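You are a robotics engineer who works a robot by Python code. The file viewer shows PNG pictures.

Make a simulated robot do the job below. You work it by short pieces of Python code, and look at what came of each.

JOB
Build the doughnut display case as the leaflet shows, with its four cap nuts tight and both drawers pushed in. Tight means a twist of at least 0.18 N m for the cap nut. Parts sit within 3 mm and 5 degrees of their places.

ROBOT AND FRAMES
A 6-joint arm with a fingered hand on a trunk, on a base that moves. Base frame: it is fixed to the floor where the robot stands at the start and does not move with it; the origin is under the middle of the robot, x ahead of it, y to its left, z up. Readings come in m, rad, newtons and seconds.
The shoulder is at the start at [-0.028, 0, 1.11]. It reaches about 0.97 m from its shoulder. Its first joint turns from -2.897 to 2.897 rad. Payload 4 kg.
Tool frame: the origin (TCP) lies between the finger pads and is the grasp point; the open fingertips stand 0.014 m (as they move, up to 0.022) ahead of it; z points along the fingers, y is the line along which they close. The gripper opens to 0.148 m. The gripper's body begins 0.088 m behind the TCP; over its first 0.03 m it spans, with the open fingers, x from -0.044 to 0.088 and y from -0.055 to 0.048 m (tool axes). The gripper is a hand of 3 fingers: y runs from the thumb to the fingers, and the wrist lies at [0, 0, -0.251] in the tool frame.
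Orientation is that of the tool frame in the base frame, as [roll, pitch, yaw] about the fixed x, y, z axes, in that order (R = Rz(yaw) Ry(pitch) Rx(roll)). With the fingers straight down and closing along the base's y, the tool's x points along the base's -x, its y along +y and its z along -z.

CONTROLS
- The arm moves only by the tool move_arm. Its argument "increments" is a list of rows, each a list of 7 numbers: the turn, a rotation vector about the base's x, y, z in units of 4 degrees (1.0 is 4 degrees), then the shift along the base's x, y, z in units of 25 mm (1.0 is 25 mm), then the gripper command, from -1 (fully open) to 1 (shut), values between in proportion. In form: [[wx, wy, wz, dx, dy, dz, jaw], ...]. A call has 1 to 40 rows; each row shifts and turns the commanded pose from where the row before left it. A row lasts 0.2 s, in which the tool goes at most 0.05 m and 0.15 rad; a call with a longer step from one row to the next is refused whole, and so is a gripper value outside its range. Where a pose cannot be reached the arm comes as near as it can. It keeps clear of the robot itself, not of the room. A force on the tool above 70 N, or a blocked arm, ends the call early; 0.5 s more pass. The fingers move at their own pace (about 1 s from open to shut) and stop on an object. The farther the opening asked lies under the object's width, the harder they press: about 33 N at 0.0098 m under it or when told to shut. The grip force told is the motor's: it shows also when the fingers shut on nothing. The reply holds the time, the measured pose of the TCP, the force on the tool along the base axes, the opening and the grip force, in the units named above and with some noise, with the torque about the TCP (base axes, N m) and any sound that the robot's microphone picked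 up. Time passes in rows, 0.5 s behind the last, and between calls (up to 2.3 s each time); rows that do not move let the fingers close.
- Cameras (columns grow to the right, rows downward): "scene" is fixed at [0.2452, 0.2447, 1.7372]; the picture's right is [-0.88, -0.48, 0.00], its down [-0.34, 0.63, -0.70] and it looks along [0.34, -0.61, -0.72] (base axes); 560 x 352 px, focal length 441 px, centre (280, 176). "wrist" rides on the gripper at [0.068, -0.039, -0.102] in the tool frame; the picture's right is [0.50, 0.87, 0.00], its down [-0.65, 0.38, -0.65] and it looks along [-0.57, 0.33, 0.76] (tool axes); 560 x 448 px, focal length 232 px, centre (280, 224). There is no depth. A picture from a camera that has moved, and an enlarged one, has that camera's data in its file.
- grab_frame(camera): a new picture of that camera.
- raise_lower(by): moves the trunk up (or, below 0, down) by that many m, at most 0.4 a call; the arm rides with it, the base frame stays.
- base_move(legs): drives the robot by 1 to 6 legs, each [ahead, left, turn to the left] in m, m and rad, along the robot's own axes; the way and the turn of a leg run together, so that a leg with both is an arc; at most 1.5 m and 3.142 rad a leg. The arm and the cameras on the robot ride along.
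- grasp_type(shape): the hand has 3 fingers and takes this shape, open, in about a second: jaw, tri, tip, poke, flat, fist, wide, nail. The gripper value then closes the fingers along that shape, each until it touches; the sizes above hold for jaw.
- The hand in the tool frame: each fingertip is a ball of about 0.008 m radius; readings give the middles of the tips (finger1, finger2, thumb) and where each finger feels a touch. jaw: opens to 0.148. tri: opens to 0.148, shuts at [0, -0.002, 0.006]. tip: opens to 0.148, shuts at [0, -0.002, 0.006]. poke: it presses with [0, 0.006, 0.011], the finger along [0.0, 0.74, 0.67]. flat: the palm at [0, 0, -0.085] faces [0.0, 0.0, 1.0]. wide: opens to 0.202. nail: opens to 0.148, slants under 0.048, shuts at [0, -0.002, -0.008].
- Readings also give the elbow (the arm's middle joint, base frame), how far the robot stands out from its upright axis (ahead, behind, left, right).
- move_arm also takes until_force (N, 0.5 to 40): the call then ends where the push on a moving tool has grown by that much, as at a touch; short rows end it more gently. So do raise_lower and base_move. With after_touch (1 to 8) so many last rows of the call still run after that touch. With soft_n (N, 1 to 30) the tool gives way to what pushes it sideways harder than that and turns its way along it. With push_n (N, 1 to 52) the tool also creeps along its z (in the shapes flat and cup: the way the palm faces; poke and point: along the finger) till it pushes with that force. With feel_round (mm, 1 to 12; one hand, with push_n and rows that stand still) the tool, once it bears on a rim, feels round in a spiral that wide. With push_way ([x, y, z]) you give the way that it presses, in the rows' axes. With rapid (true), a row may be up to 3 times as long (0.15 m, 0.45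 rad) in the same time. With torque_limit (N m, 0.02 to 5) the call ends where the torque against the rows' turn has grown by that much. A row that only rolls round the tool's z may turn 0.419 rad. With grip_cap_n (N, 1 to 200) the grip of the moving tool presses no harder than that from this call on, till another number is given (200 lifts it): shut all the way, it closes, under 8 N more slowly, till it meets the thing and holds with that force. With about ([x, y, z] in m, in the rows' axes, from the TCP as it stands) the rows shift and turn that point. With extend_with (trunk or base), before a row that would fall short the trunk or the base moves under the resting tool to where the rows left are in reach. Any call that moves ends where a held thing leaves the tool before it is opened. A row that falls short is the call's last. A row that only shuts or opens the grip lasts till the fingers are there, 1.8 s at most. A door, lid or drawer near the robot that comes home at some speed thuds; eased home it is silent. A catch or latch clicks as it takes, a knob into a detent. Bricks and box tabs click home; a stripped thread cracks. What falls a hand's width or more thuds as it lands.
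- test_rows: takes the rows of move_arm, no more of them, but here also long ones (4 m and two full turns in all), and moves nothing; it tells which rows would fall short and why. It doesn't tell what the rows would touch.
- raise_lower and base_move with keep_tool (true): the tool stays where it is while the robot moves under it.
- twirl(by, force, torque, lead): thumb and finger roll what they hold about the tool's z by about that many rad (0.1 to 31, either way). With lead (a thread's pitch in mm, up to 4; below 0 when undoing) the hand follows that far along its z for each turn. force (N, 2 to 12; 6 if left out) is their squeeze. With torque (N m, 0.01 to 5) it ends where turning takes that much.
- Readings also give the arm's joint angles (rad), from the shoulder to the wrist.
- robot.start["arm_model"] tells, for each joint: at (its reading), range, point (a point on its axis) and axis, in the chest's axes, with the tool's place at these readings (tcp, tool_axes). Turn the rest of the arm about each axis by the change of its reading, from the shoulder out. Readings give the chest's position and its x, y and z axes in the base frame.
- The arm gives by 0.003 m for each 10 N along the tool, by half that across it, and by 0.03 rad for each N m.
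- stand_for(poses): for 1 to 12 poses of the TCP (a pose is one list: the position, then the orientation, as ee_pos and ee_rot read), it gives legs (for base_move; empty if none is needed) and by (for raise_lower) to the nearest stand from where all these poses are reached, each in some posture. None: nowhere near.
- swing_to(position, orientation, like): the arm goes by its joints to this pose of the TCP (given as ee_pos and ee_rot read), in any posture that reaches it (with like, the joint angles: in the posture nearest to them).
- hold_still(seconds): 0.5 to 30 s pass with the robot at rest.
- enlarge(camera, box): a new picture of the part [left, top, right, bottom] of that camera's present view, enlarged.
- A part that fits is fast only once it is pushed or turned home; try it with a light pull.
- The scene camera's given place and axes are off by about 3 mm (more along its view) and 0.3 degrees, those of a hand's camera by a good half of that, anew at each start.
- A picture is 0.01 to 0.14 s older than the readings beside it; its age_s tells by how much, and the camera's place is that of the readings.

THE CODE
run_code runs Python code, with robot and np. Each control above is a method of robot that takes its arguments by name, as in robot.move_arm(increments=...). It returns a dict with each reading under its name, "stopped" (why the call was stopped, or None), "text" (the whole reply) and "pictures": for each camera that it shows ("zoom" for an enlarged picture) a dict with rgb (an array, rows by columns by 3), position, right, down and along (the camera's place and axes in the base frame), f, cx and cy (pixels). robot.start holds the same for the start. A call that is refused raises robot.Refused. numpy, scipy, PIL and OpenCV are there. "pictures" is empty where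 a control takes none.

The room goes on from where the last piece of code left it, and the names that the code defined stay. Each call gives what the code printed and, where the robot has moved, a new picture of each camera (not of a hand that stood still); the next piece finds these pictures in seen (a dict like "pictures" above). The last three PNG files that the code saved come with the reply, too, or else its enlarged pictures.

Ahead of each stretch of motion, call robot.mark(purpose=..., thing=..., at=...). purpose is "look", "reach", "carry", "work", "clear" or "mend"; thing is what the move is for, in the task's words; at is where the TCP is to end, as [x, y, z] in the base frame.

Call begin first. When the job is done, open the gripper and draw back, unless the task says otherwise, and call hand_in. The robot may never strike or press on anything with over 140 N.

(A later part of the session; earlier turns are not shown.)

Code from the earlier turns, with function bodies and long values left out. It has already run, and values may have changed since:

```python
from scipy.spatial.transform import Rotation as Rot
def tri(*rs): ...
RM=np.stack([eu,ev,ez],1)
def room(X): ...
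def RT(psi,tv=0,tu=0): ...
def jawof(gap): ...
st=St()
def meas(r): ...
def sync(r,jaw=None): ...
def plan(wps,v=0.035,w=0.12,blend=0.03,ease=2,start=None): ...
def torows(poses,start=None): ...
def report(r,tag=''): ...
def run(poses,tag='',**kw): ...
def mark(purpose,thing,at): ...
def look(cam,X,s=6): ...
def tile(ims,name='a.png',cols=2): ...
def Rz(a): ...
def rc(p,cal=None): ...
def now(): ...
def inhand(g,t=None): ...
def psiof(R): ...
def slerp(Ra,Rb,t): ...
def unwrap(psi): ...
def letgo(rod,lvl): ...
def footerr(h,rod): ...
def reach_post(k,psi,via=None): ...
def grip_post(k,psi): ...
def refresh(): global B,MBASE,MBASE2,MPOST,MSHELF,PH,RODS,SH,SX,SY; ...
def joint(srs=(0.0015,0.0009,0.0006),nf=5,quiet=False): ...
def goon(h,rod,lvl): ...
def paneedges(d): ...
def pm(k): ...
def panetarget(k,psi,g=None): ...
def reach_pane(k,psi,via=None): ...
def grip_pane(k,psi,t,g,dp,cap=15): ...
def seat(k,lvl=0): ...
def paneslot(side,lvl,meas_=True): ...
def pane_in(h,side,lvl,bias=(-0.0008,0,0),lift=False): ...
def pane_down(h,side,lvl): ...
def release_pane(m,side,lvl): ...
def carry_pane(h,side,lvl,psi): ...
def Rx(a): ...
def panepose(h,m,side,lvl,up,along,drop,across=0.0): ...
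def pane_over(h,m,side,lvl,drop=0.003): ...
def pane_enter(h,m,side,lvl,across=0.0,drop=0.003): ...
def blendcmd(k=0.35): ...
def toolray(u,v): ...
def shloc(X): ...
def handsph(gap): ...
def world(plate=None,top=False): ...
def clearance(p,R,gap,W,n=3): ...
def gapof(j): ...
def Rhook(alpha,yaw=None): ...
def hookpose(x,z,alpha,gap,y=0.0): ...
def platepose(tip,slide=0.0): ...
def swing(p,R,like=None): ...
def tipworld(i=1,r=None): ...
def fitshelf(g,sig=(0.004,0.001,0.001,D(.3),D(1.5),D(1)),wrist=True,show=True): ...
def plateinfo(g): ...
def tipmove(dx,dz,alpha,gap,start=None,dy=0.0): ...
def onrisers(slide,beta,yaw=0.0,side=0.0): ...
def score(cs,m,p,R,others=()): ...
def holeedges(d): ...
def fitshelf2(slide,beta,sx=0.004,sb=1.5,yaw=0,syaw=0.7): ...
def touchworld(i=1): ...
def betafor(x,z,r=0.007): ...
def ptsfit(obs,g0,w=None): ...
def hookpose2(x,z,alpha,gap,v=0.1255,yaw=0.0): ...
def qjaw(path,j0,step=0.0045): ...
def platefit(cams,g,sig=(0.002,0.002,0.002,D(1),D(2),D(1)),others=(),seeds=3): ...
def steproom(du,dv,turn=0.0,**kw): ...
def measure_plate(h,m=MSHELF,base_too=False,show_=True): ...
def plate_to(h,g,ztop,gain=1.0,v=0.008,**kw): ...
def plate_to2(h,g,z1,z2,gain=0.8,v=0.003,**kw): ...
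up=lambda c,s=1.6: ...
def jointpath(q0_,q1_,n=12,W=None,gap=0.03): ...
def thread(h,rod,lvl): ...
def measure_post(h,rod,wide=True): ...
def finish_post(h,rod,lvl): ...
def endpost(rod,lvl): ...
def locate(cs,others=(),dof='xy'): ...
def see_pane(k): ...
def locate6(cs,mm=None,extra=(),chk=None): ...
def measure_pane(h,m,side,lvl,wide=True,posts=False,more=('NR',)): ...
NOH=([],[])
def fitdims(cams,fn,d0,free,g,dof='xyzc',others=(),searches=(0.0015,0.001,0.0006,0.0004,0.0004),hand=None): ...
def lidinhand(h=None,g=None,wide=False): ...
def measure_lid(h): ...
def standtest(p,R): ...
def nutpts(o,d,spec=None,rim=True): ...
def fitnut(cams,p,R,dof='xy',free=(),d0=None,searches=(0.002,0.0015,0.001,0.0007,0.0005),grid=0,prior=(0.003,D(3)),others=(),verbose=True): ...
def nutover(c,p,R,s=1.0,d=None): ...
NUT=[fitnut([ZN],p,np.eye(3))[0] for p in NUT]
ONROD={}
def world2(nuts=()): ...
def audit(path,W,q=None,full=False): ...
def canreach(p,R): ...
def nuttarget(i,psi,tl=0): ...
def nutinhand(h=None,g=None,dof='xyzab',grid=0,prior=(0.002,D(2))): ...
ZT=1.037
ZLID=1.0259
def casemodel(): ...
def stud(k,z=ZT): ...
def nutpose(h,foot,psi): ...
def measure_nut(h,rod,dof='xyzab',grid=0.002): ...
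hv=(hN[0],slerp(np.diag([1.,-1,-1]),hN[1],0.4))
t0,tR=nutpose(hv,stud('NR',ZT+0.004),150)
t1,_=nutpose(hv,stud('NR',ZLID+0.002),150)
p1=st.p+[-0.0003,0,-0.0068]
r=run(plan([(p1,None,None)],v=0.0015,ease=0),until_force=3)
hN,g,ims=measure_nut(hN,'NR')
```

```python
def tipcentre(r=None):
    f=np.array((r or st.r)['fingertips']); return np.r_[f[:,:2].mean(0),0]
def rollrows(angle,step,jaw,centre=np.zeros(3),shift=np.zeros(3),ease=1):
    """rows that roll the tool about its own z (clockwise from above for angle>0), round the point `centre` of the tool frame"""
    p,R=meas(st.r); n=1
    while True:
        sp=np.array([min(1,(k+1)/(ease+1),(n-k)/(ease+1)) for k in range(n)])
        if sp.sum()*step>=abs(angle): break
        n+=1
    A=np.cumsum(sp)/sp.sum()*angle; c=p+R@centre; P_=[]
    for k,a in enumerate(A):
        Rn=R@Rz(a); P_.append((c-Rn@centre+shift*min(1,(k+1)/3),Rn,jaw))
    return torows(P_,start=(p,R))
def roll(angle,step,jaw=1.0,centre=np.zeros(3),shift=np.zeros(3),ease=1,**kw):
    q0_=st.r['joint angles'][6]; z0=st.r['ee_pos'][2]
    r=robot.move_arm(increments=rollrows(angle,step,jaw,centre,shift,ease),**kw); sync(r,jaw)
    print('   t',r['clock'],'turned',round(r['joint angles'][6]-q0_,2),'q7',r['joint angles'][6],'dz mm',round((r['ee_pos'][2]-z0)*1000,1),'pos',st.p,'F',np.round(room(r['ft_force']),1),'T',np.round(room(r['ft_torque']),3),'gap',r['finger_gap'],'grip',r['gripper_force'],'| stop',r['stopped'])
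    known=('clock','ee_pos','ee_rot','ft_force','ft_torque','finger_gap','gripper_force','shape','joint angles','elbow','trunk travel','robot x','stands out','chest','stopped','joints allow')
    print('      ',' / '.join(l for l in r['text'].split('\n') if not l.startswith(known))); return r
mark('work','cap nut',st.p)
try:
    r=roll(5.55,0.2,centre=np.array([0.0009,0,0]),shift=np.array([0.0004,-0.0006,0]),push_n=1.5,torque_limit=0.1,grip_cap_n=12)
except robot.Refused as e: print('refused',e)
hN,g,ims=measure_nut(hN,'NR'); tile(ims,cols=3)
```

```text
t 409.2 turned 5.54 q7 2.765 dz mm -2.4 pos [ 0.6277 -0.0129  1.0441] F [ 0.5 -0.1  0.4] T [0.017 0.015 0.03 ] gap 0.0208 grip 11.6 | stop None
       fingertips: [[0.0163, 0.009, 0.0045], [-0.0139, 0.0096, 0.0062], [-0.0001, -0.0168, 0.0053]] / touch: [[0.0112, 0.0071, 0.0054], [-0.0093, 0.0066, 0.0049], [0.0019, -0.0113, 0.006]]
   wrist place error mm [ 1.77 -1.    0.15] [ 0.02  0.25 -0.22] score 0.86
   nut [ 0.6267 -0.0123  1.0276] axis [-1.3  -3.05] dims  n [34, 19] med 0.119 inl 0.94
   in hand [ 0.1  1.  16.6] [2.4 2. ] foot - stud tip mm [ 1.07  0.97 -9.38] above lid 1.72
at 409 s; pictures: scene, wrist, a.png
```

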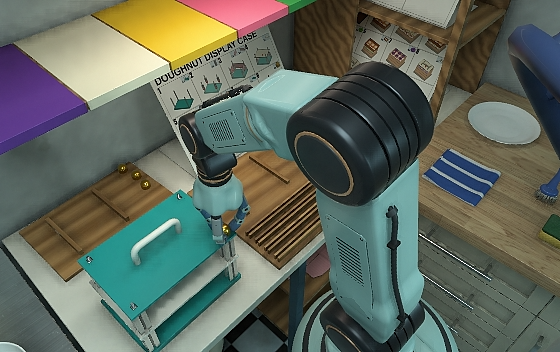

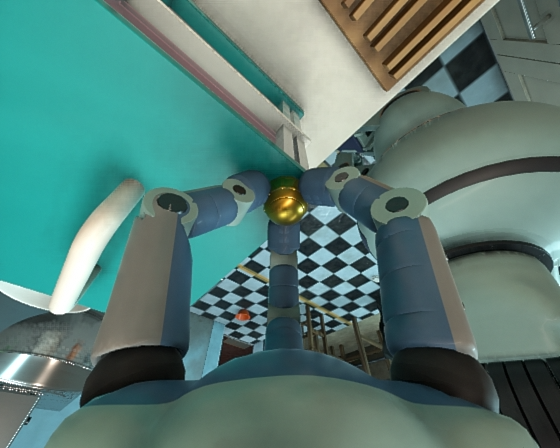

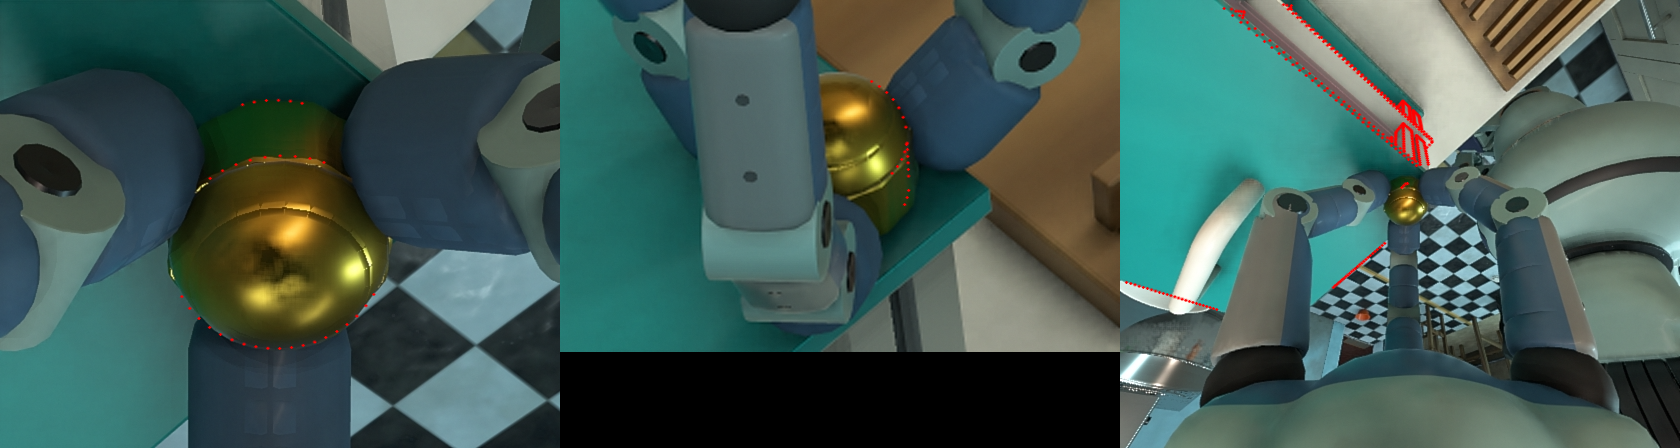

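```python
JO=jawof(0.034)
def unwind(q7to=-2.8,dz=0.0,shift=np.zeros(3)):
    rows=[[0,0,0,0,0,0,JO]]+rollrows(q7to-st.r['joint angles'][6],0.41,JO,shift=shift+[0,0,dz])
    try: r=robot.move_arm(increments=rows)
    except robot.Refused as e:
        print('refused',e); rows=[[0,0,0,*map(float,RM@(shift+[0,0,dz])/0.025),JO]]+rollrows(q7to-st.r['joint angles'][6],0.41,JO); r=robot.move_arm(increments=rows)
    sync(r,JO); print('   t',r['clock'],'q7',r['joint angles'][6],'pos',st.p,'gap',r['finger_gap'],'stop',r['stopped'],r.get('touch')); return r
def seenut(rod,z):
    t=now(); g=(stud(rod,z),np.eye(3)); mm=casemodel()
    cs=[look('wrist',g[0]+[0,0,0.008],5),look('scene',g[0]+[0,0,0.008],12),rc(robot.grab_frame(camera='wrist')['pictures']['wrist']),look('wrist',stud(rod,ZLID),3)]
    nb=dict(pts=np.zeros((1,3)),tan=np.array([[1.,0,0]]),boxes=[(np.array([0,0,0.01]),np.array([0.012,0.012,0.011]))])
    cs[1]['hand']=NOH
    ps,_,_=fitnut(cs[1:2],*g,dof='z',searches=(0.0015,0.001,0.0006,0.0004))
    cs[0]['hand']=NOH; pw,_,_=fitnut(cs[:1],ps,np.eye(3),dof='xyz',grid=0.004,prior=(0.003,1)); h=inhand((pw,np.eye(3)),t)
    print('   nut above lid (scene) mm',round((ps[2]-ZLID)*1000,2),'nut in hand',np.round(h[0]*1000,1))
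    return h,ps,[nutover(cs[0],pw,np.eye(3)),nutover(cs[1],ps,np.eye(3))]
r=unwind(dz=0.003)
h,ps,ims=seenut('NR',ZLID+0.0015); tile(ims,cols=2)
```

```text
t 413.5 q7 -2.8 pos [ 0.6265 -0.0127  1.0473] gap 0.035 stop None None
   nut [ 0.6256 -0.0133  1.0278] axis [0. 0.] dims  n [74] med 0.131 inl 0.89
   nut [ 0.6251 -0.0148  1.0292] axis [0. 0.] dims  n [79] med 0.107 inl 0.78
   nut above lid (scene) mm 1.91 nut in hand [ 1.1  0.4 18.4]
at 413 s; pictures: scene, wrist, a.png
```

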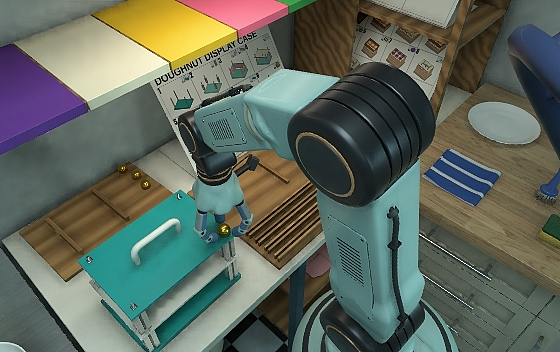

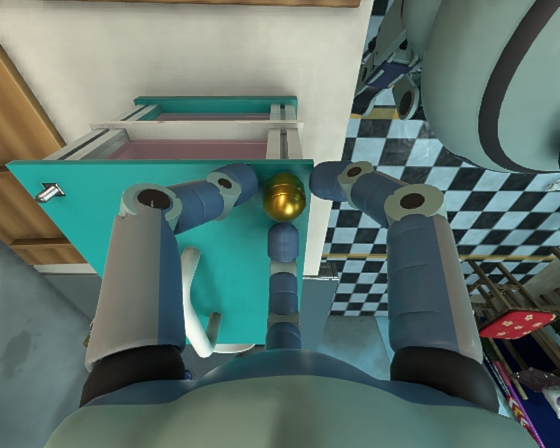

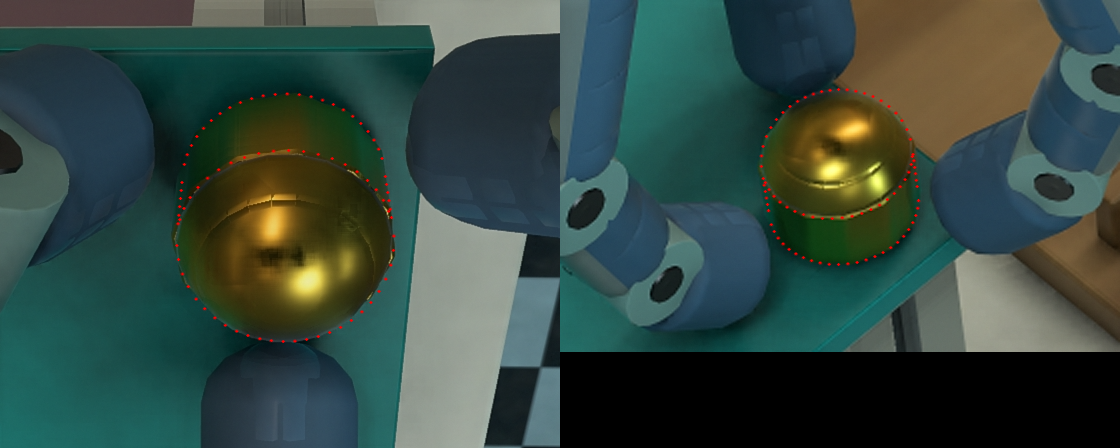

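```python
def regrip(cap=12):
    r=robot.move_arm(increments=[[0,0,0,0,0,0,1.0]]*2,grip_cap_n=cap); sync(r,1.0); print('   t',r['clock'],'grip',r['gripper_force'],'gap',r['finger_gap'],'centre',np.round(tipcentre()*1000,1),'touch z',[None if x is None or x=='-' else x[2] for x in r.get('touch',[])],'F',r.get('mean force')); return r
r=regrip()
r=roll(5.65,0.25,centre=tipcentre()*0.8,push_n=1.5,torque_limit=0.1)
tile([look('scene',stud('NR'),12)['rgb'],look('wrist',stud('NR'),5)['rgb']],cols=2)
```

```text
t 414.8 grip 8.3 gap 0.0208 centre [0.8 0.2 0. ] touch z [0.0036, 0.0041, 0.005] F [0.11, -0.26, 0.08]
   t 420.1 turned 5.65 q7 2.854 dz mm -1.5 pos [ 0.627  -0.0134  1.0459] F [ 0.8 -0.6  0.1] T [-0.022  0.004  0.06 ] gap 0.0209 grip 12.2 | stop None
       fingertips: [[0.0167, 0.0088, 0.0062], [-0.0148, 0.0091, 0.005], [-0.0001, -0.0173, 0.0052]] / touch: [[0.0123, 0.006, 0.0055], [-0.0104, 0.007, 0.0041], [0.0013, -0.0125, 0.0052]]
at 420 s; pictures: scene, wrist, a.png
```

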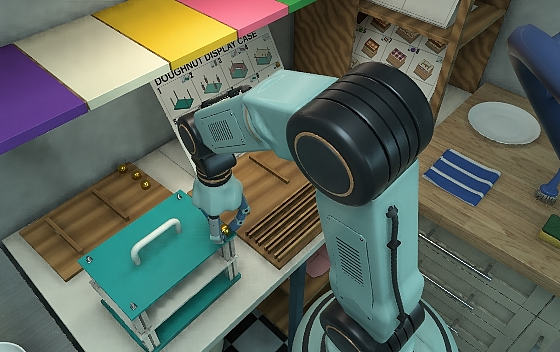

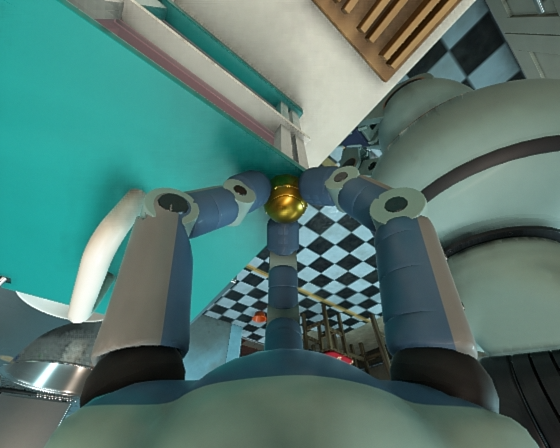

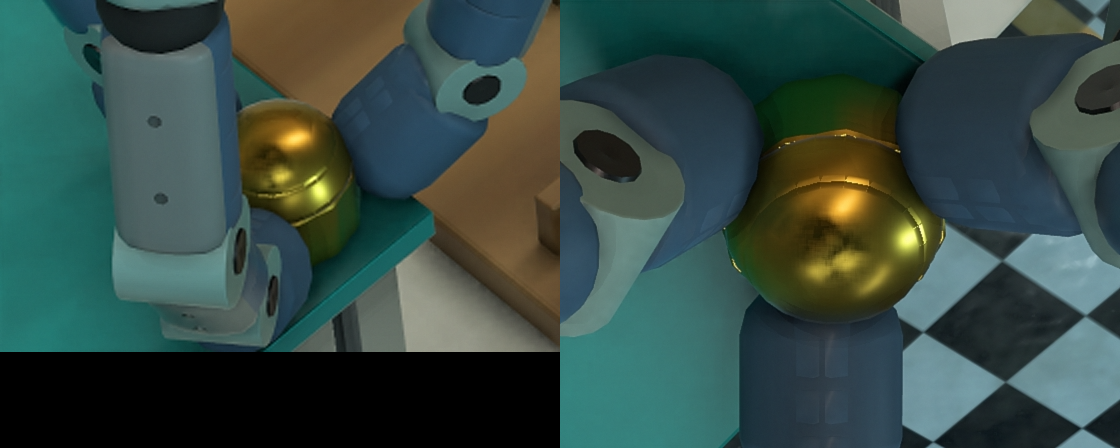

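```python
r=unwind(dz=0.001)
h,ps,ims=seenut('NR',ZLID+0.001); tile(ims,cols=2)
```

```text
t 424.4 q7 -2.806 pos [ 0.6253 -0.0132  1.0458] gap 0.0332 stop None None
   nut [ 0.6256 -0.0133  1.0268] axis [0. 0.] dims  n [69] med 0.142 inl 0.9
   nut [ 0.6259 -0.0126  1.0275] axis [0. 0.] dims  n [82] med 0.155 inl 0.8
   nut above lid (scene) mm 0.88 nut in hand [ 1.  -1.3 18.1]
at 424 s; pictures: scene, wrist, a.png
```

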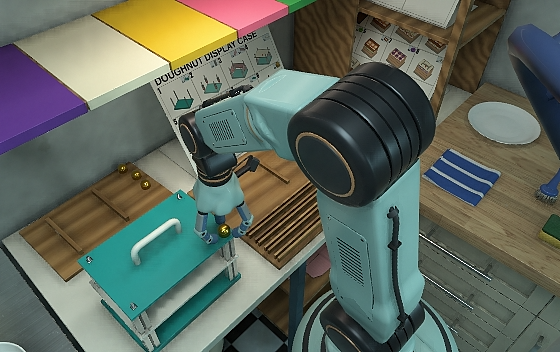

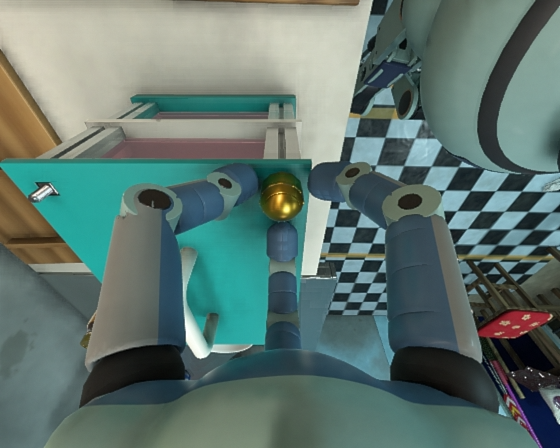

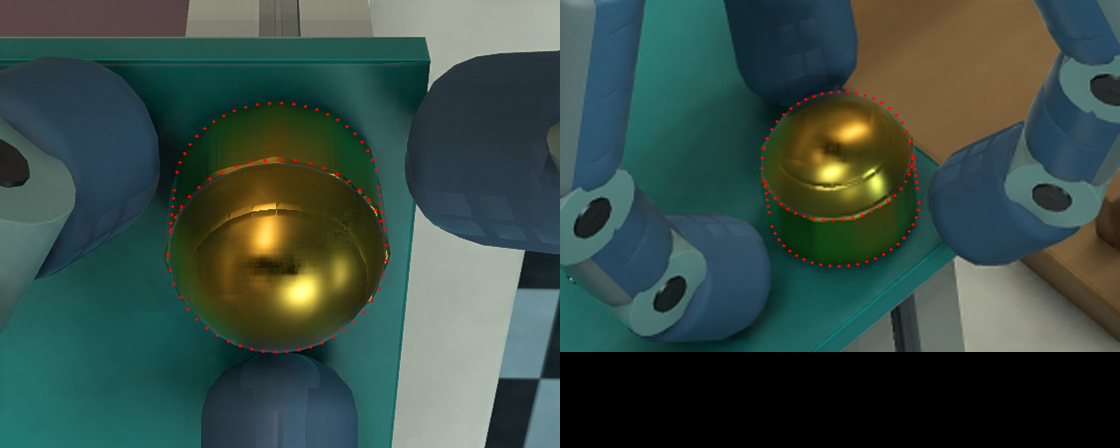

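```python
def regrip(cap=12,shift=None):
    rows=[[0,0,0,0,0,0,1.0]]*2
    if shift is not None: rows=[[0,0,0,*map(float,RM@shift/0.025),JO]]+rows
    r=robot.move_arm(increments=rows,grip_cap_n=cap); sync(r,1.0); print('   t',r['clock'],'grip',r['gripper_force'],'gap',r['finger_gap'],'centre',np.round(tipcentre()*1000,1),'touch z',[None if x is None or x=='-' else x[2] for x in r.get('touch',[])],'F',r.get('mean force')); return r
r=regrip(12,st.R@np.array([0.0005,-0.0012,0])+[0,0,0.0007])
r=roll(5.65,0.2,centre=tipcentre()*0.8,push_n=1.5,torque_limit=0.1)
r=robot.hold_still(seconds=0.5); st.r=r; print(r['text'].split('mean')[1:], r['ft_torque'])
tile([look('scene',stud('NR'),12)['rgb'],look('wrist',stud('NR'),5)['rgb']],cols=2)
```

```text
t 426.3 grip 12.4 gap 0.0216 centre [ 0.5 -0.3  0. ] touch z [0.0044, 0.0058, 0.0051] F [0.16, 0.2, -0.22]
   t 432.7 turned 5.64 q7 2.836 dz mm -2.3 pos [ 0.6258 -0.0134  1.0445] F [-0.5  0.1  1.1] T [0.021 0.037 0.06 ] gap 0.0204 grip 12.2 | stop None
       fingertips: [[0.0157, 0.0087, 0.0053], [-0.0141, 0.008, 0.0058], [-0.0003, -0.0176, 0.0056]] / touch: [[0.0123, 0.0059, 0.0036], [-0.0099, 0.0064, 0.0055], [0.0012, -0.0119, 0.0053]]
[' force: [0.12, 0.52, 0.67]\nft_torque: [0.04, 0.01, 0.01]\nfinger_gap: 0.0204\ngripper_force: 12.4\nshape: jaw\nfingertips: [[0.0157, 0.0087, 0.0053], [-0.0141, 0.008, 0.0058], [-0.0003, -0.0176, 0.0056]]\ntouch: [[0.0123, 0.0058, 0.004], [-0.01, 0.0056, 0.0048], [0.0015, -0.0121, 0.0042]]\njoint angles: [1.546, 0.0, 0.0, 2.244, 0.201, 0.901, 2.833]\nelbow: [0.3279, -0.0601, 1.4787]\ntrunk travel left (down, up): [-0.261, 0.056]\nrobot x, y, heading: [0.2845, -0.0761, 1.229]\nstands out: [0.26, 0.287, 0.364, 0.408]\nchest position: [0.2653, -0.1263, 1.1126]\nchest axes: [[0.3296, 0.9328, -0.1457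], [-0.9429, 0.3331, 0.0], [0.0485, 0.1374, 0.9893]]'] [0.04, 0.01, 0.01]
at 433 s; pictures: scene, wrist, a.png
```

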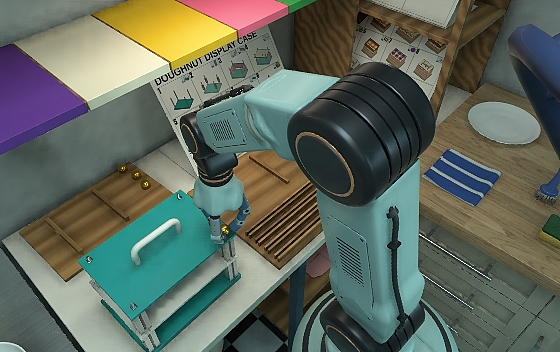

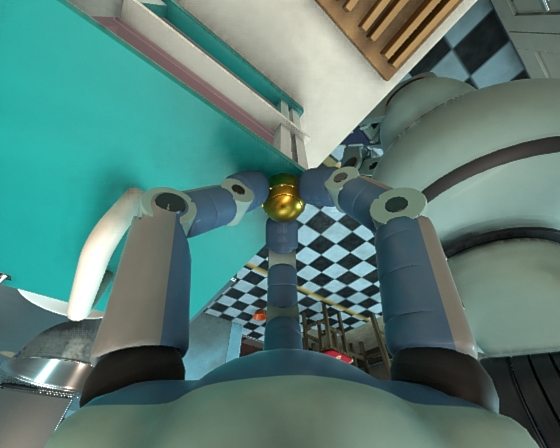

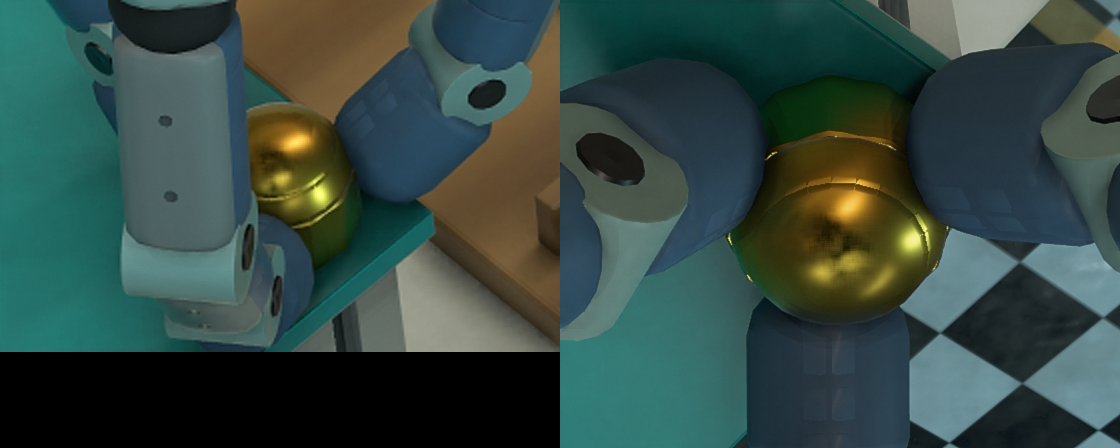

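```python
r=unwind(dz=0.0022)
h,ps,ims=seenut('NR',ZLID+0.0003); tile(ims+[look('scene',stud('NR',ZLID),24)['rgb'],look('wrist',stud('NR',ZLID)+[0,-0.01,0],10)['rgb']],cols=2)
```

```text
t 437.5 q7 -2.796 pos [ 0.6254 -0.0138  1.0456] gap 0.0343 stop None None
   nut [ 0.6256 -0.0133  1.0261] axis [0. 0.] dims  n [74] med 0.104 inl 0.97
   nut [ 0.6268 -0.0128  1.0258] axis [0. 0.] dims  n [80] med 0.124 inl 0.81
   nut above lid (scene) mm 0.2 nut in hand [-0.1 -0.6 19.3]
at 437 s; pictures: scene, wrist, a.png
```

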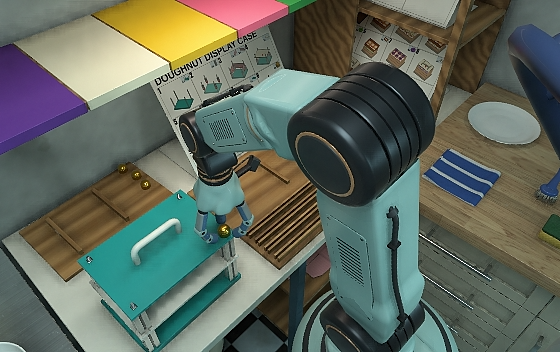

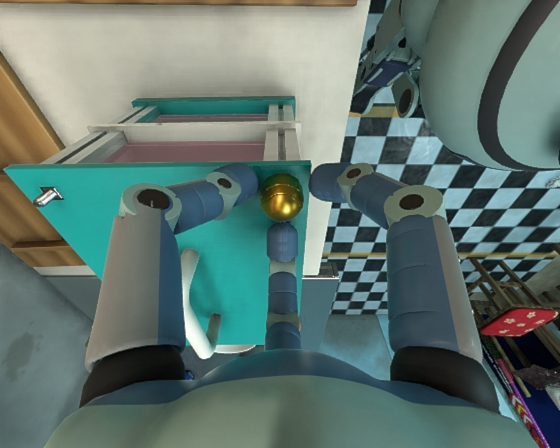

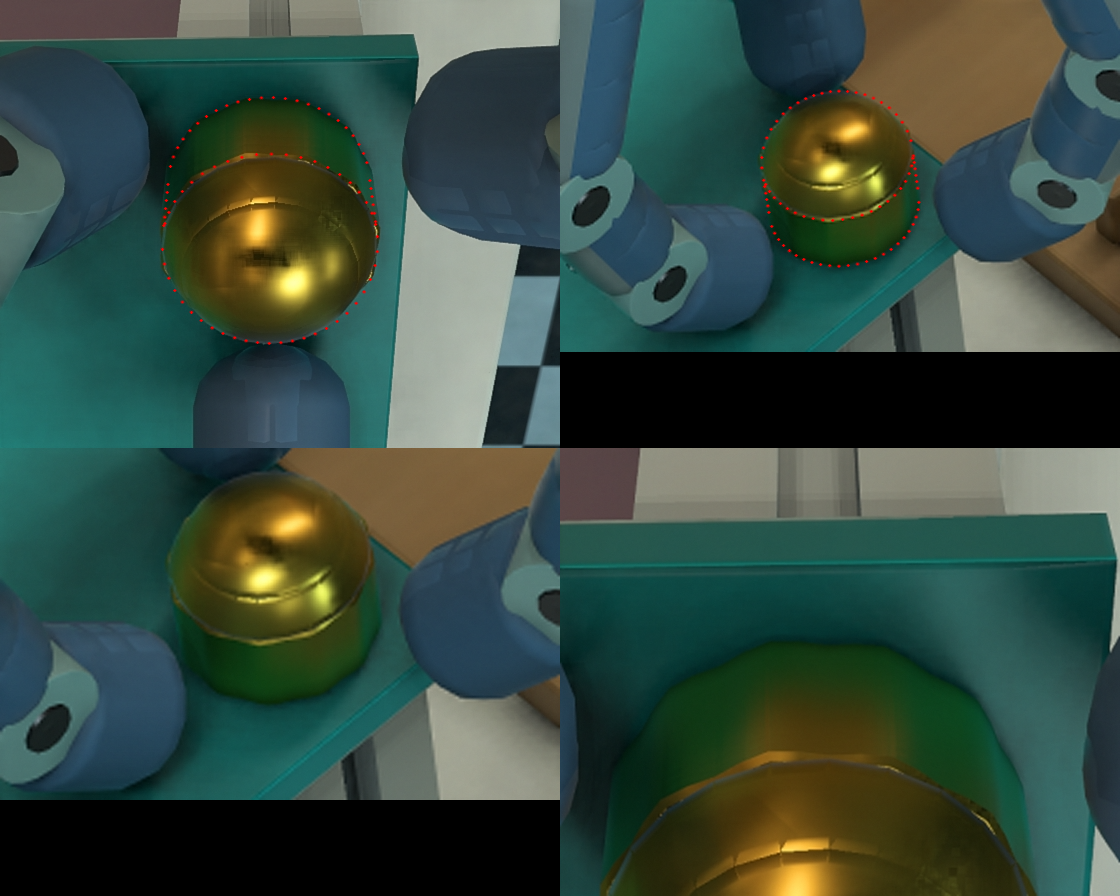

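```python
r=regrip(14,st.R@np.array([0,-0.0008,0]))
r=roll(4.2,0.12,centre=tipcentre()*0.8,push_n=1.5,torque_limit=0.1)
def torque(n=4):
    T=[]
    for k in range(n): r=robot.hold_still(seconds=0.5); T.append(r['ft_torque'][2])
    st.r=r; print('   torque',T,round(float(np.mean(T)),3),'tips',r['fingertips']); return float(np.mean(T))
torque(2)
tile([look('scene',stud('NR'),12)['rgb'],look('wrist',stud('NR'),5)['rgb']],cols=2)
```

```text
t 438.8 grip 9.8 gap 0.0208 centre [ 0.2 -0.   0. ] touch z [0.0059, 0.0065, 0.0052] F [0.61, -0.13, 0.33]
   t 445.6 turned 3.23 q7 0.436 dz mm -1.0 pos [ 0.6264 -0.0141  1.0442] F [-1.4 -1.6 -0.1] T [-0.041 -0.001  0.05 ] gap 0.0208 grip 14.0 | stop stopped in row 28: the torque grew by the amount asked; the commanded pose is now the measured one
       fingertips: [[0.0163, 0.009, 0.0044], [-0.0149, 0.0075, 0.0049], [0.0001, -0.0169, 0.0052]] / touch: [[0.0121, 0.0059, 0.0042], [-0.0087, 0.0067, 0.0047], [0.0008, -0.0117, 0.0044]]
   torque [0.02, 0.06] 0.04 tips [[0.0163, 0.009, 0.0044], [-0.0149, 0.0075, 0.0049], [0.0001, -0.0169, 0.0052]]
at 447 s; pictures: scene, wrist, a.png
```

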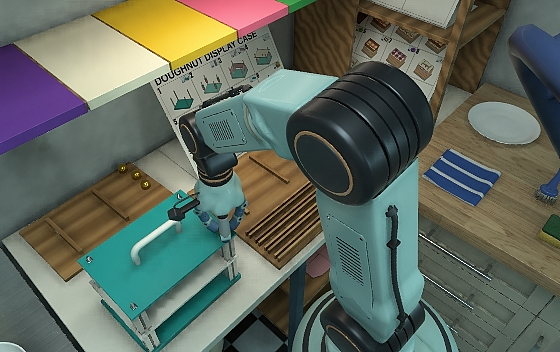

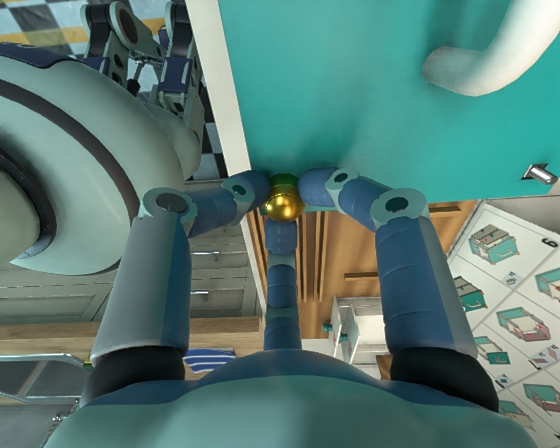

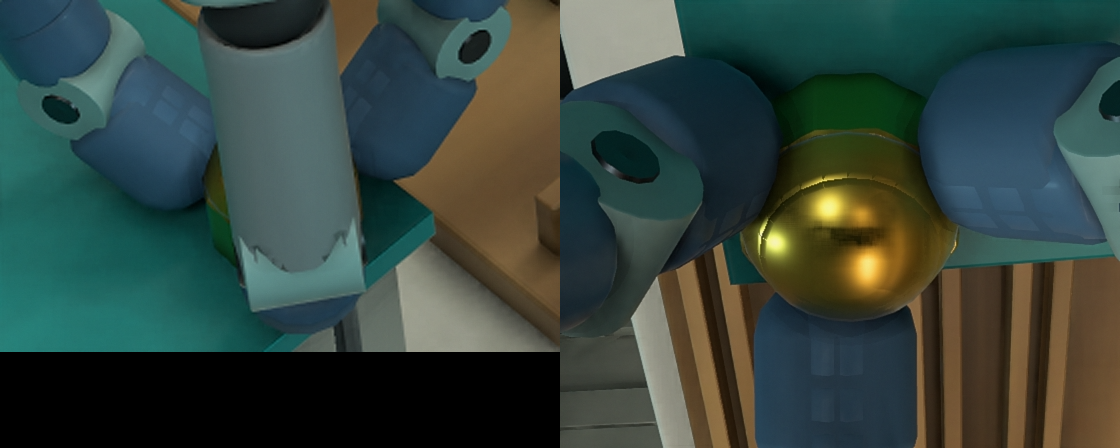

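```python
r=roll(1.4,0.05,centre=tipcentre()*0.8,shift=np.array([-0.0003,-0.0004,0]),push_n=1.5,torque_limit=0.23,grip_cap_n=28)
torque(2)
tile([look('scene',stud('NR'),12)['rgb'],look('wrist',stud('NR'),5)['rgb']],cols=2)
```

```text
t 453.1 turned 0.76 q7 1.199 dz mm -1.1 pos [ 0.6231 -0.0145  1.0431] F [ 0.1  0.5 -0.7] T [-0.037  0.021  0.22 ] gap 0.0217 grip 28.0 | stop stopped in row 17: the torque grew by the amount asked; the commanded pose is now the measured one
       fingertips: [[0.0163, 0.009, 0.0044], [-0.0128, 0.0079, 0.0053], [-0.0001, -0.0162, 0.005]] / touch: [[0.0121, 0.0068, 0.0041], [-0.0088, 0.0066, 0.0038], [0.0003, -0.0121, 0.004]]
   torque [0.22, 0.2] 0.21 tips [[0.0163, 0.009, 0.0044], [-0.0128, 0.0079, 0.0053], [-0.0001, -0.0162, 0.005]]
at 454 s; pictures: scene, wrist, a.png
```

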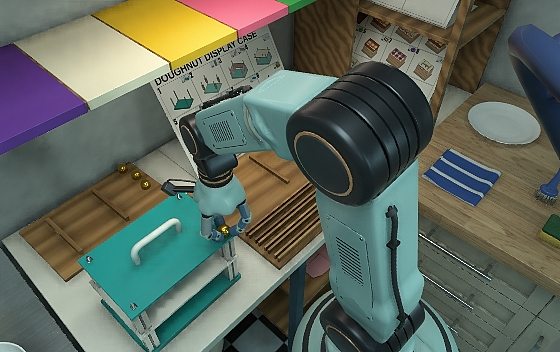

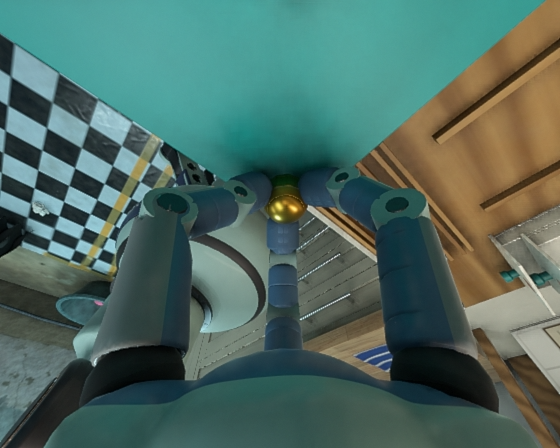

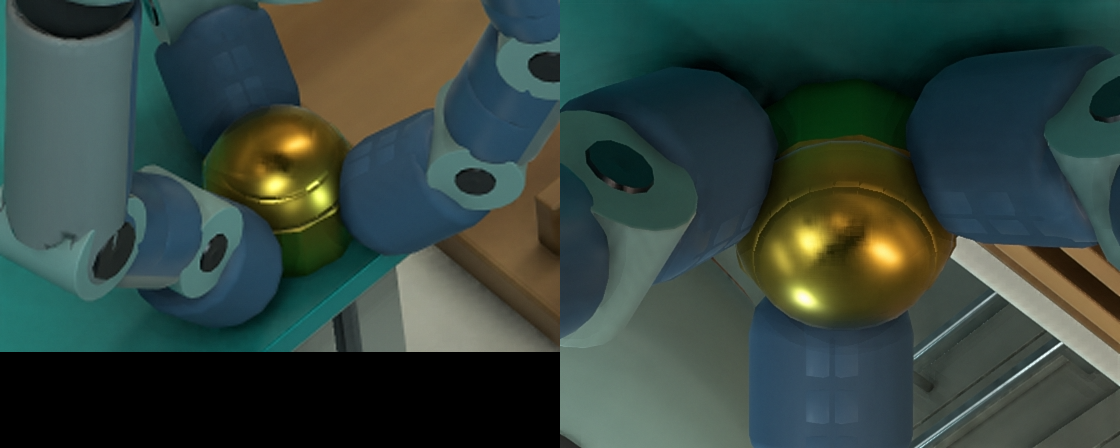

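```python
r=roll(0.36,0.04,centre=tipcentre()*0.8,torque_limit=0.12)
torque(3)
```

```text
t 456.5 turned 0.19 q7 1.389 dz mm -0.8 pos [ 0.6247 -0.0131  1.0423] F [-0.4  0.8 -0.2] T [-0.003  0.01   0.3  ] gap 0.022 grip 28.1 | stop stopped in row 7: the torque grew by the amount asked; the commanded pose is now the measured one
       fingertips: [[0.0163, 0.009, 0.0044], [-0.0128, 0.0079, 0.0053], [-0.0001, -0.0162, 0.005]] / touch: [[0.0117, 0.0069, 0.004], [-0.0094, 0.0065, 0.0038], [0.001, -0.0117, 0.004]]
   torque [0.33, 0.33, 0.39] 0.35 tips [[0.0163, 0.009, 0.0044], [-0.0128, 0.0079, 0.0053], [0.0007, -0.0154, 0.0054]]
at 458 s; pictures: scene, wrist
```

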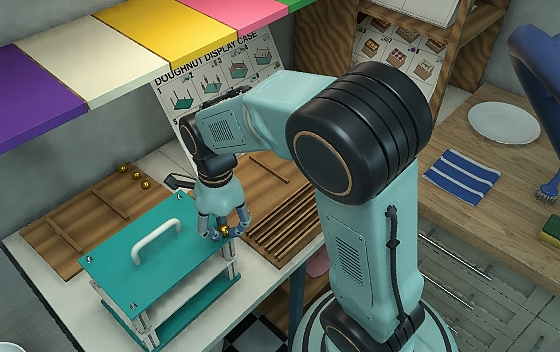

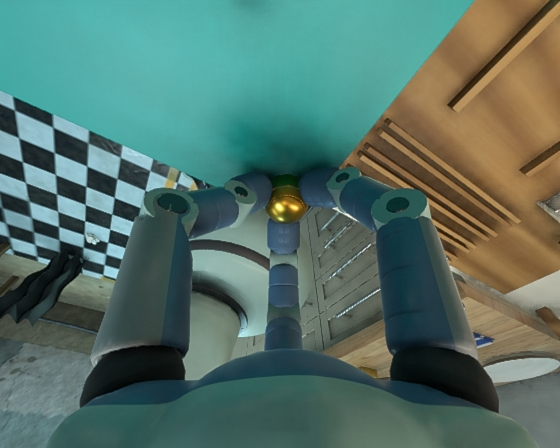

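```python
ONROD['NR']=0.34; GZ=0.0135; jn=jawof(0.042)
def leave_nut():
    mark('clear','cap nut',st.p+[0,0,0.03]); r=robot.move_arm(increments=[[0,0,0,0,0,0,jn]]); sync(r,jn); report(r)
def reach_nut(i,psi,tl,via,left,hover=0.012):
    tp,tR=nuttarget(i,psi,tl); R30=RT(30,-tl*0.3)
    wps=via+[(np.array([0.765,-0.125,0.965]),RT(30),None),(np.array([0.858,-0.108,0.906]),R30,None),(np.array([max(tp[0]-0.05,0.91),tp[1]-0.018,0.900+0.0005*tl]),slerp(R30,tR,0.8),None),(tp+[0,0,hover],tR,None)]
    path=plan(wps,v=0.034,w=0.14,blend=[0.012]+[0.04]*(len(via)-1)+[0.04,0.03,0.015],ease=3); out,q=audit(path,world2(left))
    return path,out,tp,tR
leave_nut()
p0=unwrap(psiof(st.R)); print(p0)
via=[(st.p+[0,0,0.032],None,None),(np.array([0.66,-0.10,1.075]),RT(p0+(30-p0)*0.4),None)]
path,out,tp,tR=reach_nut(1,12,0,via,[1,2,3])
for a,b in zip(path,out): print(np.round(a[0],3),b[0],b[1])
```

```text
t 459.1 stop None | pos [ 0.6248 -0.0135  1.0428] err mm [0. 0. 0.] rot err deg [0. 0. 0.] | F [ 0.8 -0.7  0.6] T [-0.   -0.02 -0.01] | gap 0.0424 grip 0.0
     mean force: [-0.04, 0.2, 0.82] / joints allow a turn about the tool's z of: [1.571, -4.363]
-89.78313237494277
rows 27 wall shelf 10 nearest (1.4, 'nut1', 'f0.2') ik 0.0 q end [ 1.53  1.19  0.    0.65  0.15  1.3  -0.29]
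[ 0.625 -0.013  1.051] 135 (4.5, 'nutNR', 'f0.2')
[ 0.625 -0.014  1.067] 125 (11.0, 'nutNR', 'f0.2')
[ 0.628 -0.021  1.075] 121 (15.6, 'nutNR', 'f2.2')
[ 0.634 -0.036  1.075] 122 (13.9, 'nutNR', 'f2.2')
[ 0.64  -0.05   1.075] 124 (13.9, 'nutNR', 'f2.2')
[ 0.645 -0.064  1.075] 126 (17.7, 'nutNR', 'f2.2')
[ 0.651 -0.078  1.075] 129 (29.0, 'nutNR', 'f2.2')
[ 0.658 -0.092  1.074] 122 (42.0, 'nutNR', 'f2.2')
[ 0.666 -0.1    1.068] 113 (51.2, 'nutNR', 'f2.2')
[ 0.677 -0.104  1.057] 101 (55.7, 'nutNR', 'f2.1')
[ 0.689 -0.107  1.045] 89 (53.7, 'case', 'f0.2')
[ 0.7   -0.11   1.033] 77 (48.7, 'case', 'f0.1')
[ 0.712 -0.112  1.021] 66 (42.3, 'case', 'f0.1')
[ 0.723 -0.115  1.009] 56 (35.7, 'case', 'f0.1')
[ 0.735 -0.118  0.996] 48 (30.0, 'case', 'f0.0')
[ 0.747 -0.121  0.984] 43 (28.4, 'case', 'f0.0')
[ 0.759 -0.123  0.972] 41 (29.6, 'case', 'f0.0')
[ 0.779 -0.122  0.957] 40 (28.8, 'case', 'f0.0')
[ 0.804 -0.118  0.94 ] 34 (29.0, 'case', 'f0.0')
[ 0.832 -0.113  0.922] 29 (23.2, 'case', 'cam')
[ 0.861 -0.105  0.909] 24 (12.4, 'rboard', 'f1.2')
[ 0.89  -0.091  0.904] 16 (15.1, 'rboard', 'f1.2')
[ 0.919 -0.075  0.902] 10 (17.9, 'board', 'f0.2')
[ 0.949 -0.059  0.9  ] 11 (16.4, 'board', 'f0.2')
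[ 0.973 -0.05   0.901] 18 (1.4, 'nut1', 'f0.2')
[ 0.988 -0.045  0.901] 26 (5.3, 'nut1', 'f1.2')
[ 0.996 -0.042  0.902] 32 (5.3, 'nut1', 'f1.2')
at 459 s; pictures: scene, wrist
```

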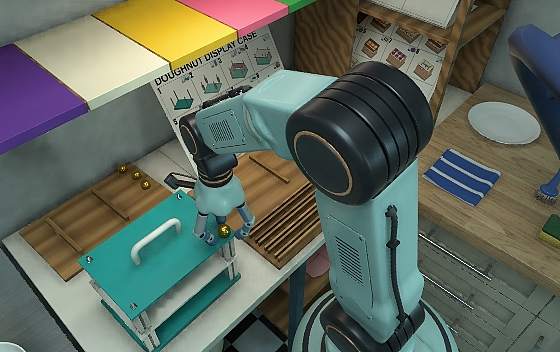

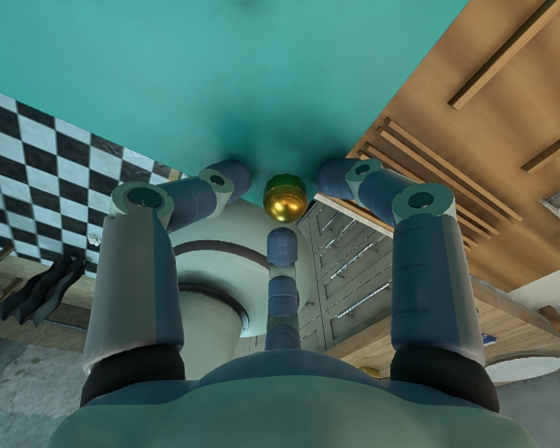

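```python
def see_nuts(ids,grid=0.005):
    t=now(); cs=[look('wrist',NUT[i]+[0,0,0.01],6) for i in ids]
    gs=[fitnut([c],NUT[i],np.eye(3),grid=grid) for i,c in zip(ids,cs)]; o=cs[0]['o']
    if len(ids)>1:
        o2,res=tri(*[(NUT[i],(g[0]-o)/np.linalg.norm(g[0]-o)) for i,g in zip(ids,gs)]); dp=o2-o; dz=np.clip(dp[2],-0.0015,0.0015)*0.7
    else: dz=0
    d=(gs[0][0]-o); dp=NUT[ids[0]]-(o+d*(NUT[ids[0]][2]-dz-o[2])/d[2]); dp[2]=dz
    print('   camera place error',np.round(dp*1000,2)); return t,dp,[nutover(c,*g[:2]) for c,g in zip(cs,gs)]
mark('reach','cap nut',tp); r=run(path)
t,dp,ims=see_nuts([1,2,3]); tile(ims,cols=3)
```

```text
t 465.0 stop None | pos [ 0.9964 -0.0415  0.9014] err mm [ 0.2  0.4 -0.1] rot err deg [-0.02  0.38  0.2 ] | F [-0.4  0.3 -0.5] T [-0.01  0.01  0.  ] | gap 0.0424 grip 0.0
     joints allow a turn about the tool's z of: [3.142, -2.618]
   nut [ 0.9965 -0.0416  0.87  ] axis [0. 0.] dims  n [79] med 0.126 inl 0.87
   nut [ 1.0446 -0.0445  0.87  ] axis [0. 0.] dims  n [82] med 0.135 inl 0.87
   nut [ 1.0934 -0.0335  0.87  ] axis [0. 0.] dims  n [37] med 0.105 inl 0.81
   camera place error [-0.44 -0.14  0.56]
at 465 s; pictures: scene, wrist, a.png
```

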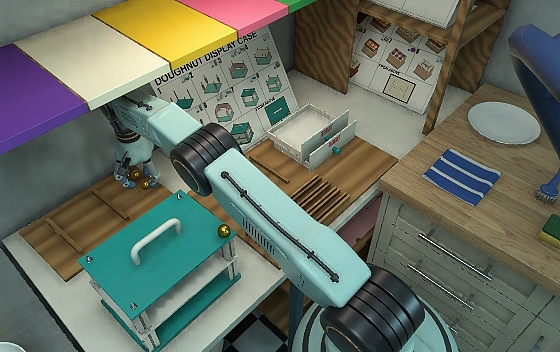

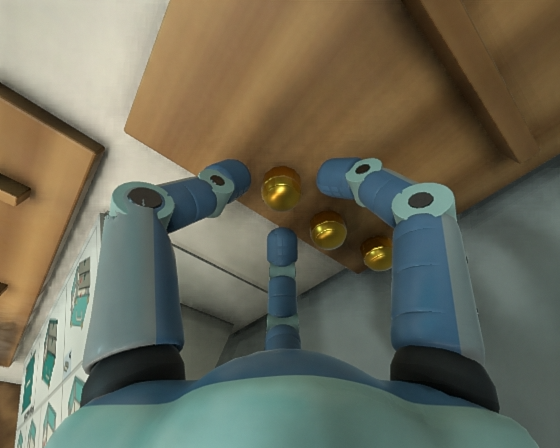

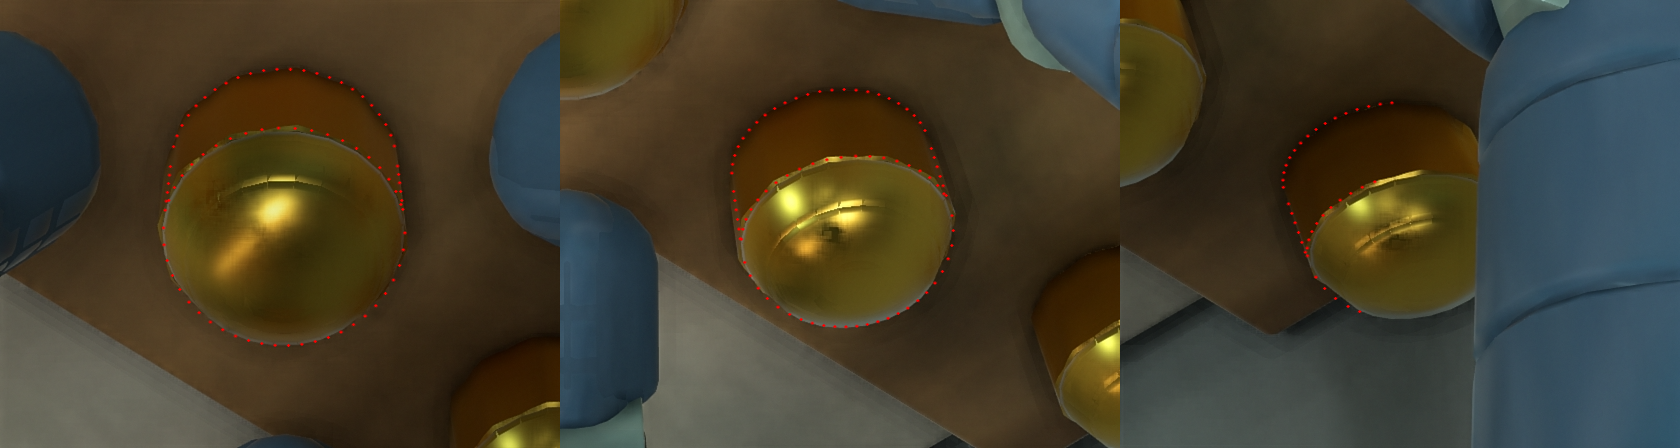

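```python
def grip_nut(i,psi,tl,t,dp,cap=20):
    st.pc,st.Rc=st.p.copy(),st.R.copy(); st.p,st.R=t[0]+dp,t[1]; blendcmd(0.3)
    tp,tR=nuttarget(i,psi,tl); tp-=tR[:,1]*0.001
    r=run(plan([(tp,tR,jawof(0.036))],v=0.005,ease=1),until_force=3)
    r=run([(st.p,st.R,1.0)]*3,grip_cap_n=cap); print(r['fingertips'])
    return nutinhand(g=(NUT[i]-dp,np.eye(3)),grid=0.003)
hN,im=grip_nut(1,12,0,t,dp); tile([im],cols=1)
hv=(hN[0],slerp(np.diag([1.,-1,-1]),hN[1],0.0)); 
Rz_=Rot.from_matrix(hN[1]); print(hN[1].round(2))
```

```text
t 466.9 stop None | pos [ 0.9957 -0.044   0.8899] err mm [ 0.5 -1.8  0.4] rot err deg [-0.13  0.07 -0.2 ] | F [ 0.6  1.2 -0.3] T [-0.02 -0.01 -0.01] | gap 0.035 grip 0.1
     joints allow a turn about the tool's z of: [3.142, -2.618]
 t 468.4 stop None | pos [ 0.9957 -0.0439  0.8896] err mm [ 0.4 -1.7  0.1] rot err deg [-0.13  0.07 -0.2 ] | F [0.1 0.  0. ] T [-0.01 -0.01  0.  ] | gap 0.0201 grip 20.0
     mean force: [0.03, 0.12, 0.31] / touch: [[0.0113, 0.0069, 0.0046], [-0.0106, 0.0059, 0.0045], [0.0008, -0.011, 0.0046]] / joints allow a turn about the tool's z of: [3.142, -2.618]
[[0.015, 0.0092, 0.0066], [-0.0148, 0.0076, 0.0049], [-0.0003, -0.0157, 0.0045]]
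   nut [ 0.9983 -0.0421  0.8706] axis [-0.96 -1.4 ] dims  n [33] med 0.07 inl 0.91
   in hand [ 0.3  1.5 17.5] axis in tool [-1.2 -1.3]
[[-0.2   0.98 -0.02]
 [ 0.98  0.2  -0.02]
 [-0.02 -0.02 -1.  ]]
at 468 s; pictures: scene, wrist, a.png
```

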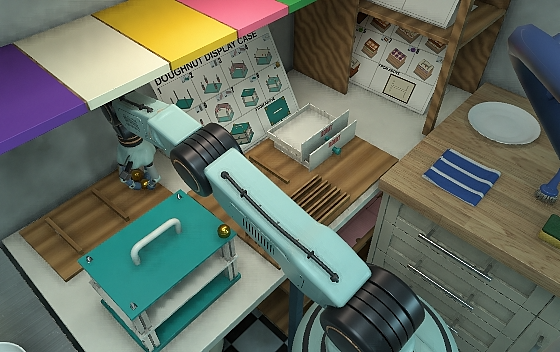

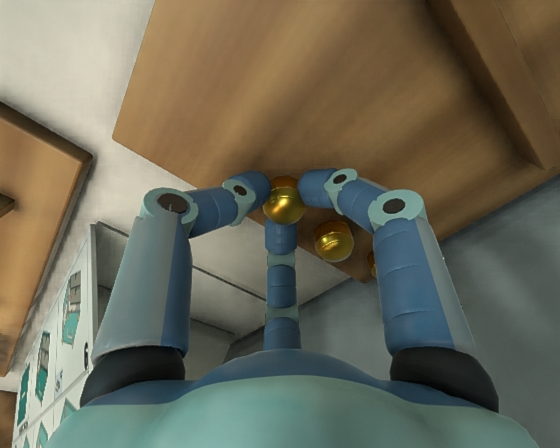

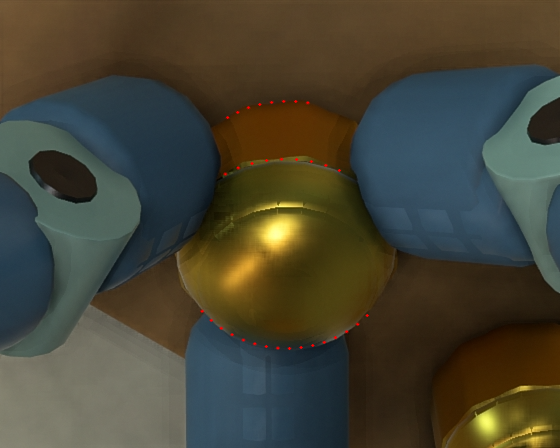

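```python
def tame(h,k=0.4):
    a=h[1][:,2]; a0=np.array([0,0,-1.]); ax=np.cross(a0,a)
    return h[0],Rot.from_rotvec(ax*k).as_matrix()@np.diag([1.,-1,-1])
hN=tame(hN,0.3)
tp,tR=nutpose(hN,stud('FR',ZT+0.008),150)
wps=[(st.p+[-0.004,-0.001,0.009],None,None),(np.array([0.865,-0.105,0.904]),RT(35),None),(np.array([0.762,-0.125,0.965]),RT(65),None),(np.array([0.748,-0.095,1.072]),RT(115),None),(tp+[-0.002,0,0.009],tR,None),(tp,tR,None)]
path=plan(wps,v=0.032,w=0.14,blend=[0.005,0.03,0.04,0.035,0.006],ease=3); out,q=audit(path,world2([2,3]))
assert min(o[0] for o in out)>=9 and min(o[1][0] for o in out)>5
mark('carry','cap nut',tp-[0,0,0.019]); r=run(path); print(r['fingertips'])
hN,g,ims=measure_nut(hN,'FR',grid=0.003); tile(ims,cols=3)
```

```text
rows 23 wall shelf 11 nearest (12.3, 'board', 'f0.2') ik 0.0 q end [ 1.53  0.32  0.    1.75  0.17  1.06 -2.74]
 t 473.4 stop None | pos [ 0.7714 -0.0116  1.0615] err mm [ 0.8 -0.9 -1. ] rot err deg [-0.04  0.17 -0.1 ] | F [ 0.1  0.7 -0.6] T [ 0.01 -0.03  0.01] | gap 0.0201 grip 19.8
     touch: [[0.0123, 0.0076, 0.0051], [-0.0091, 0.0078, 0.0051], [0.0008, -0.0101, 0.0057]] / joints allow a turn about the tool's z of: [5.76, -0.175]
[[0.016, 0.0077, 0.0067], [-0.0147, 0.009, 0.0047], [-0.0003, -0.0157, 0.0045]]
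   wrist place error mm [ 1.9   1.05 -1.27] [0.14 0.46 0.21] score 0.87
   nut [ 0.769  -0.013   1.0433] axis [4.08 4.53] dims  n [15, 36] med 0.095 inl 0.9
   in hand [ 2.9  0.1 17.1] [-6.1 -1.1] foot - stud tip mm [-0.28 -2.81  6.26] above lid 17.36
at 473 s; pictures: scene, wrist, a.png
```

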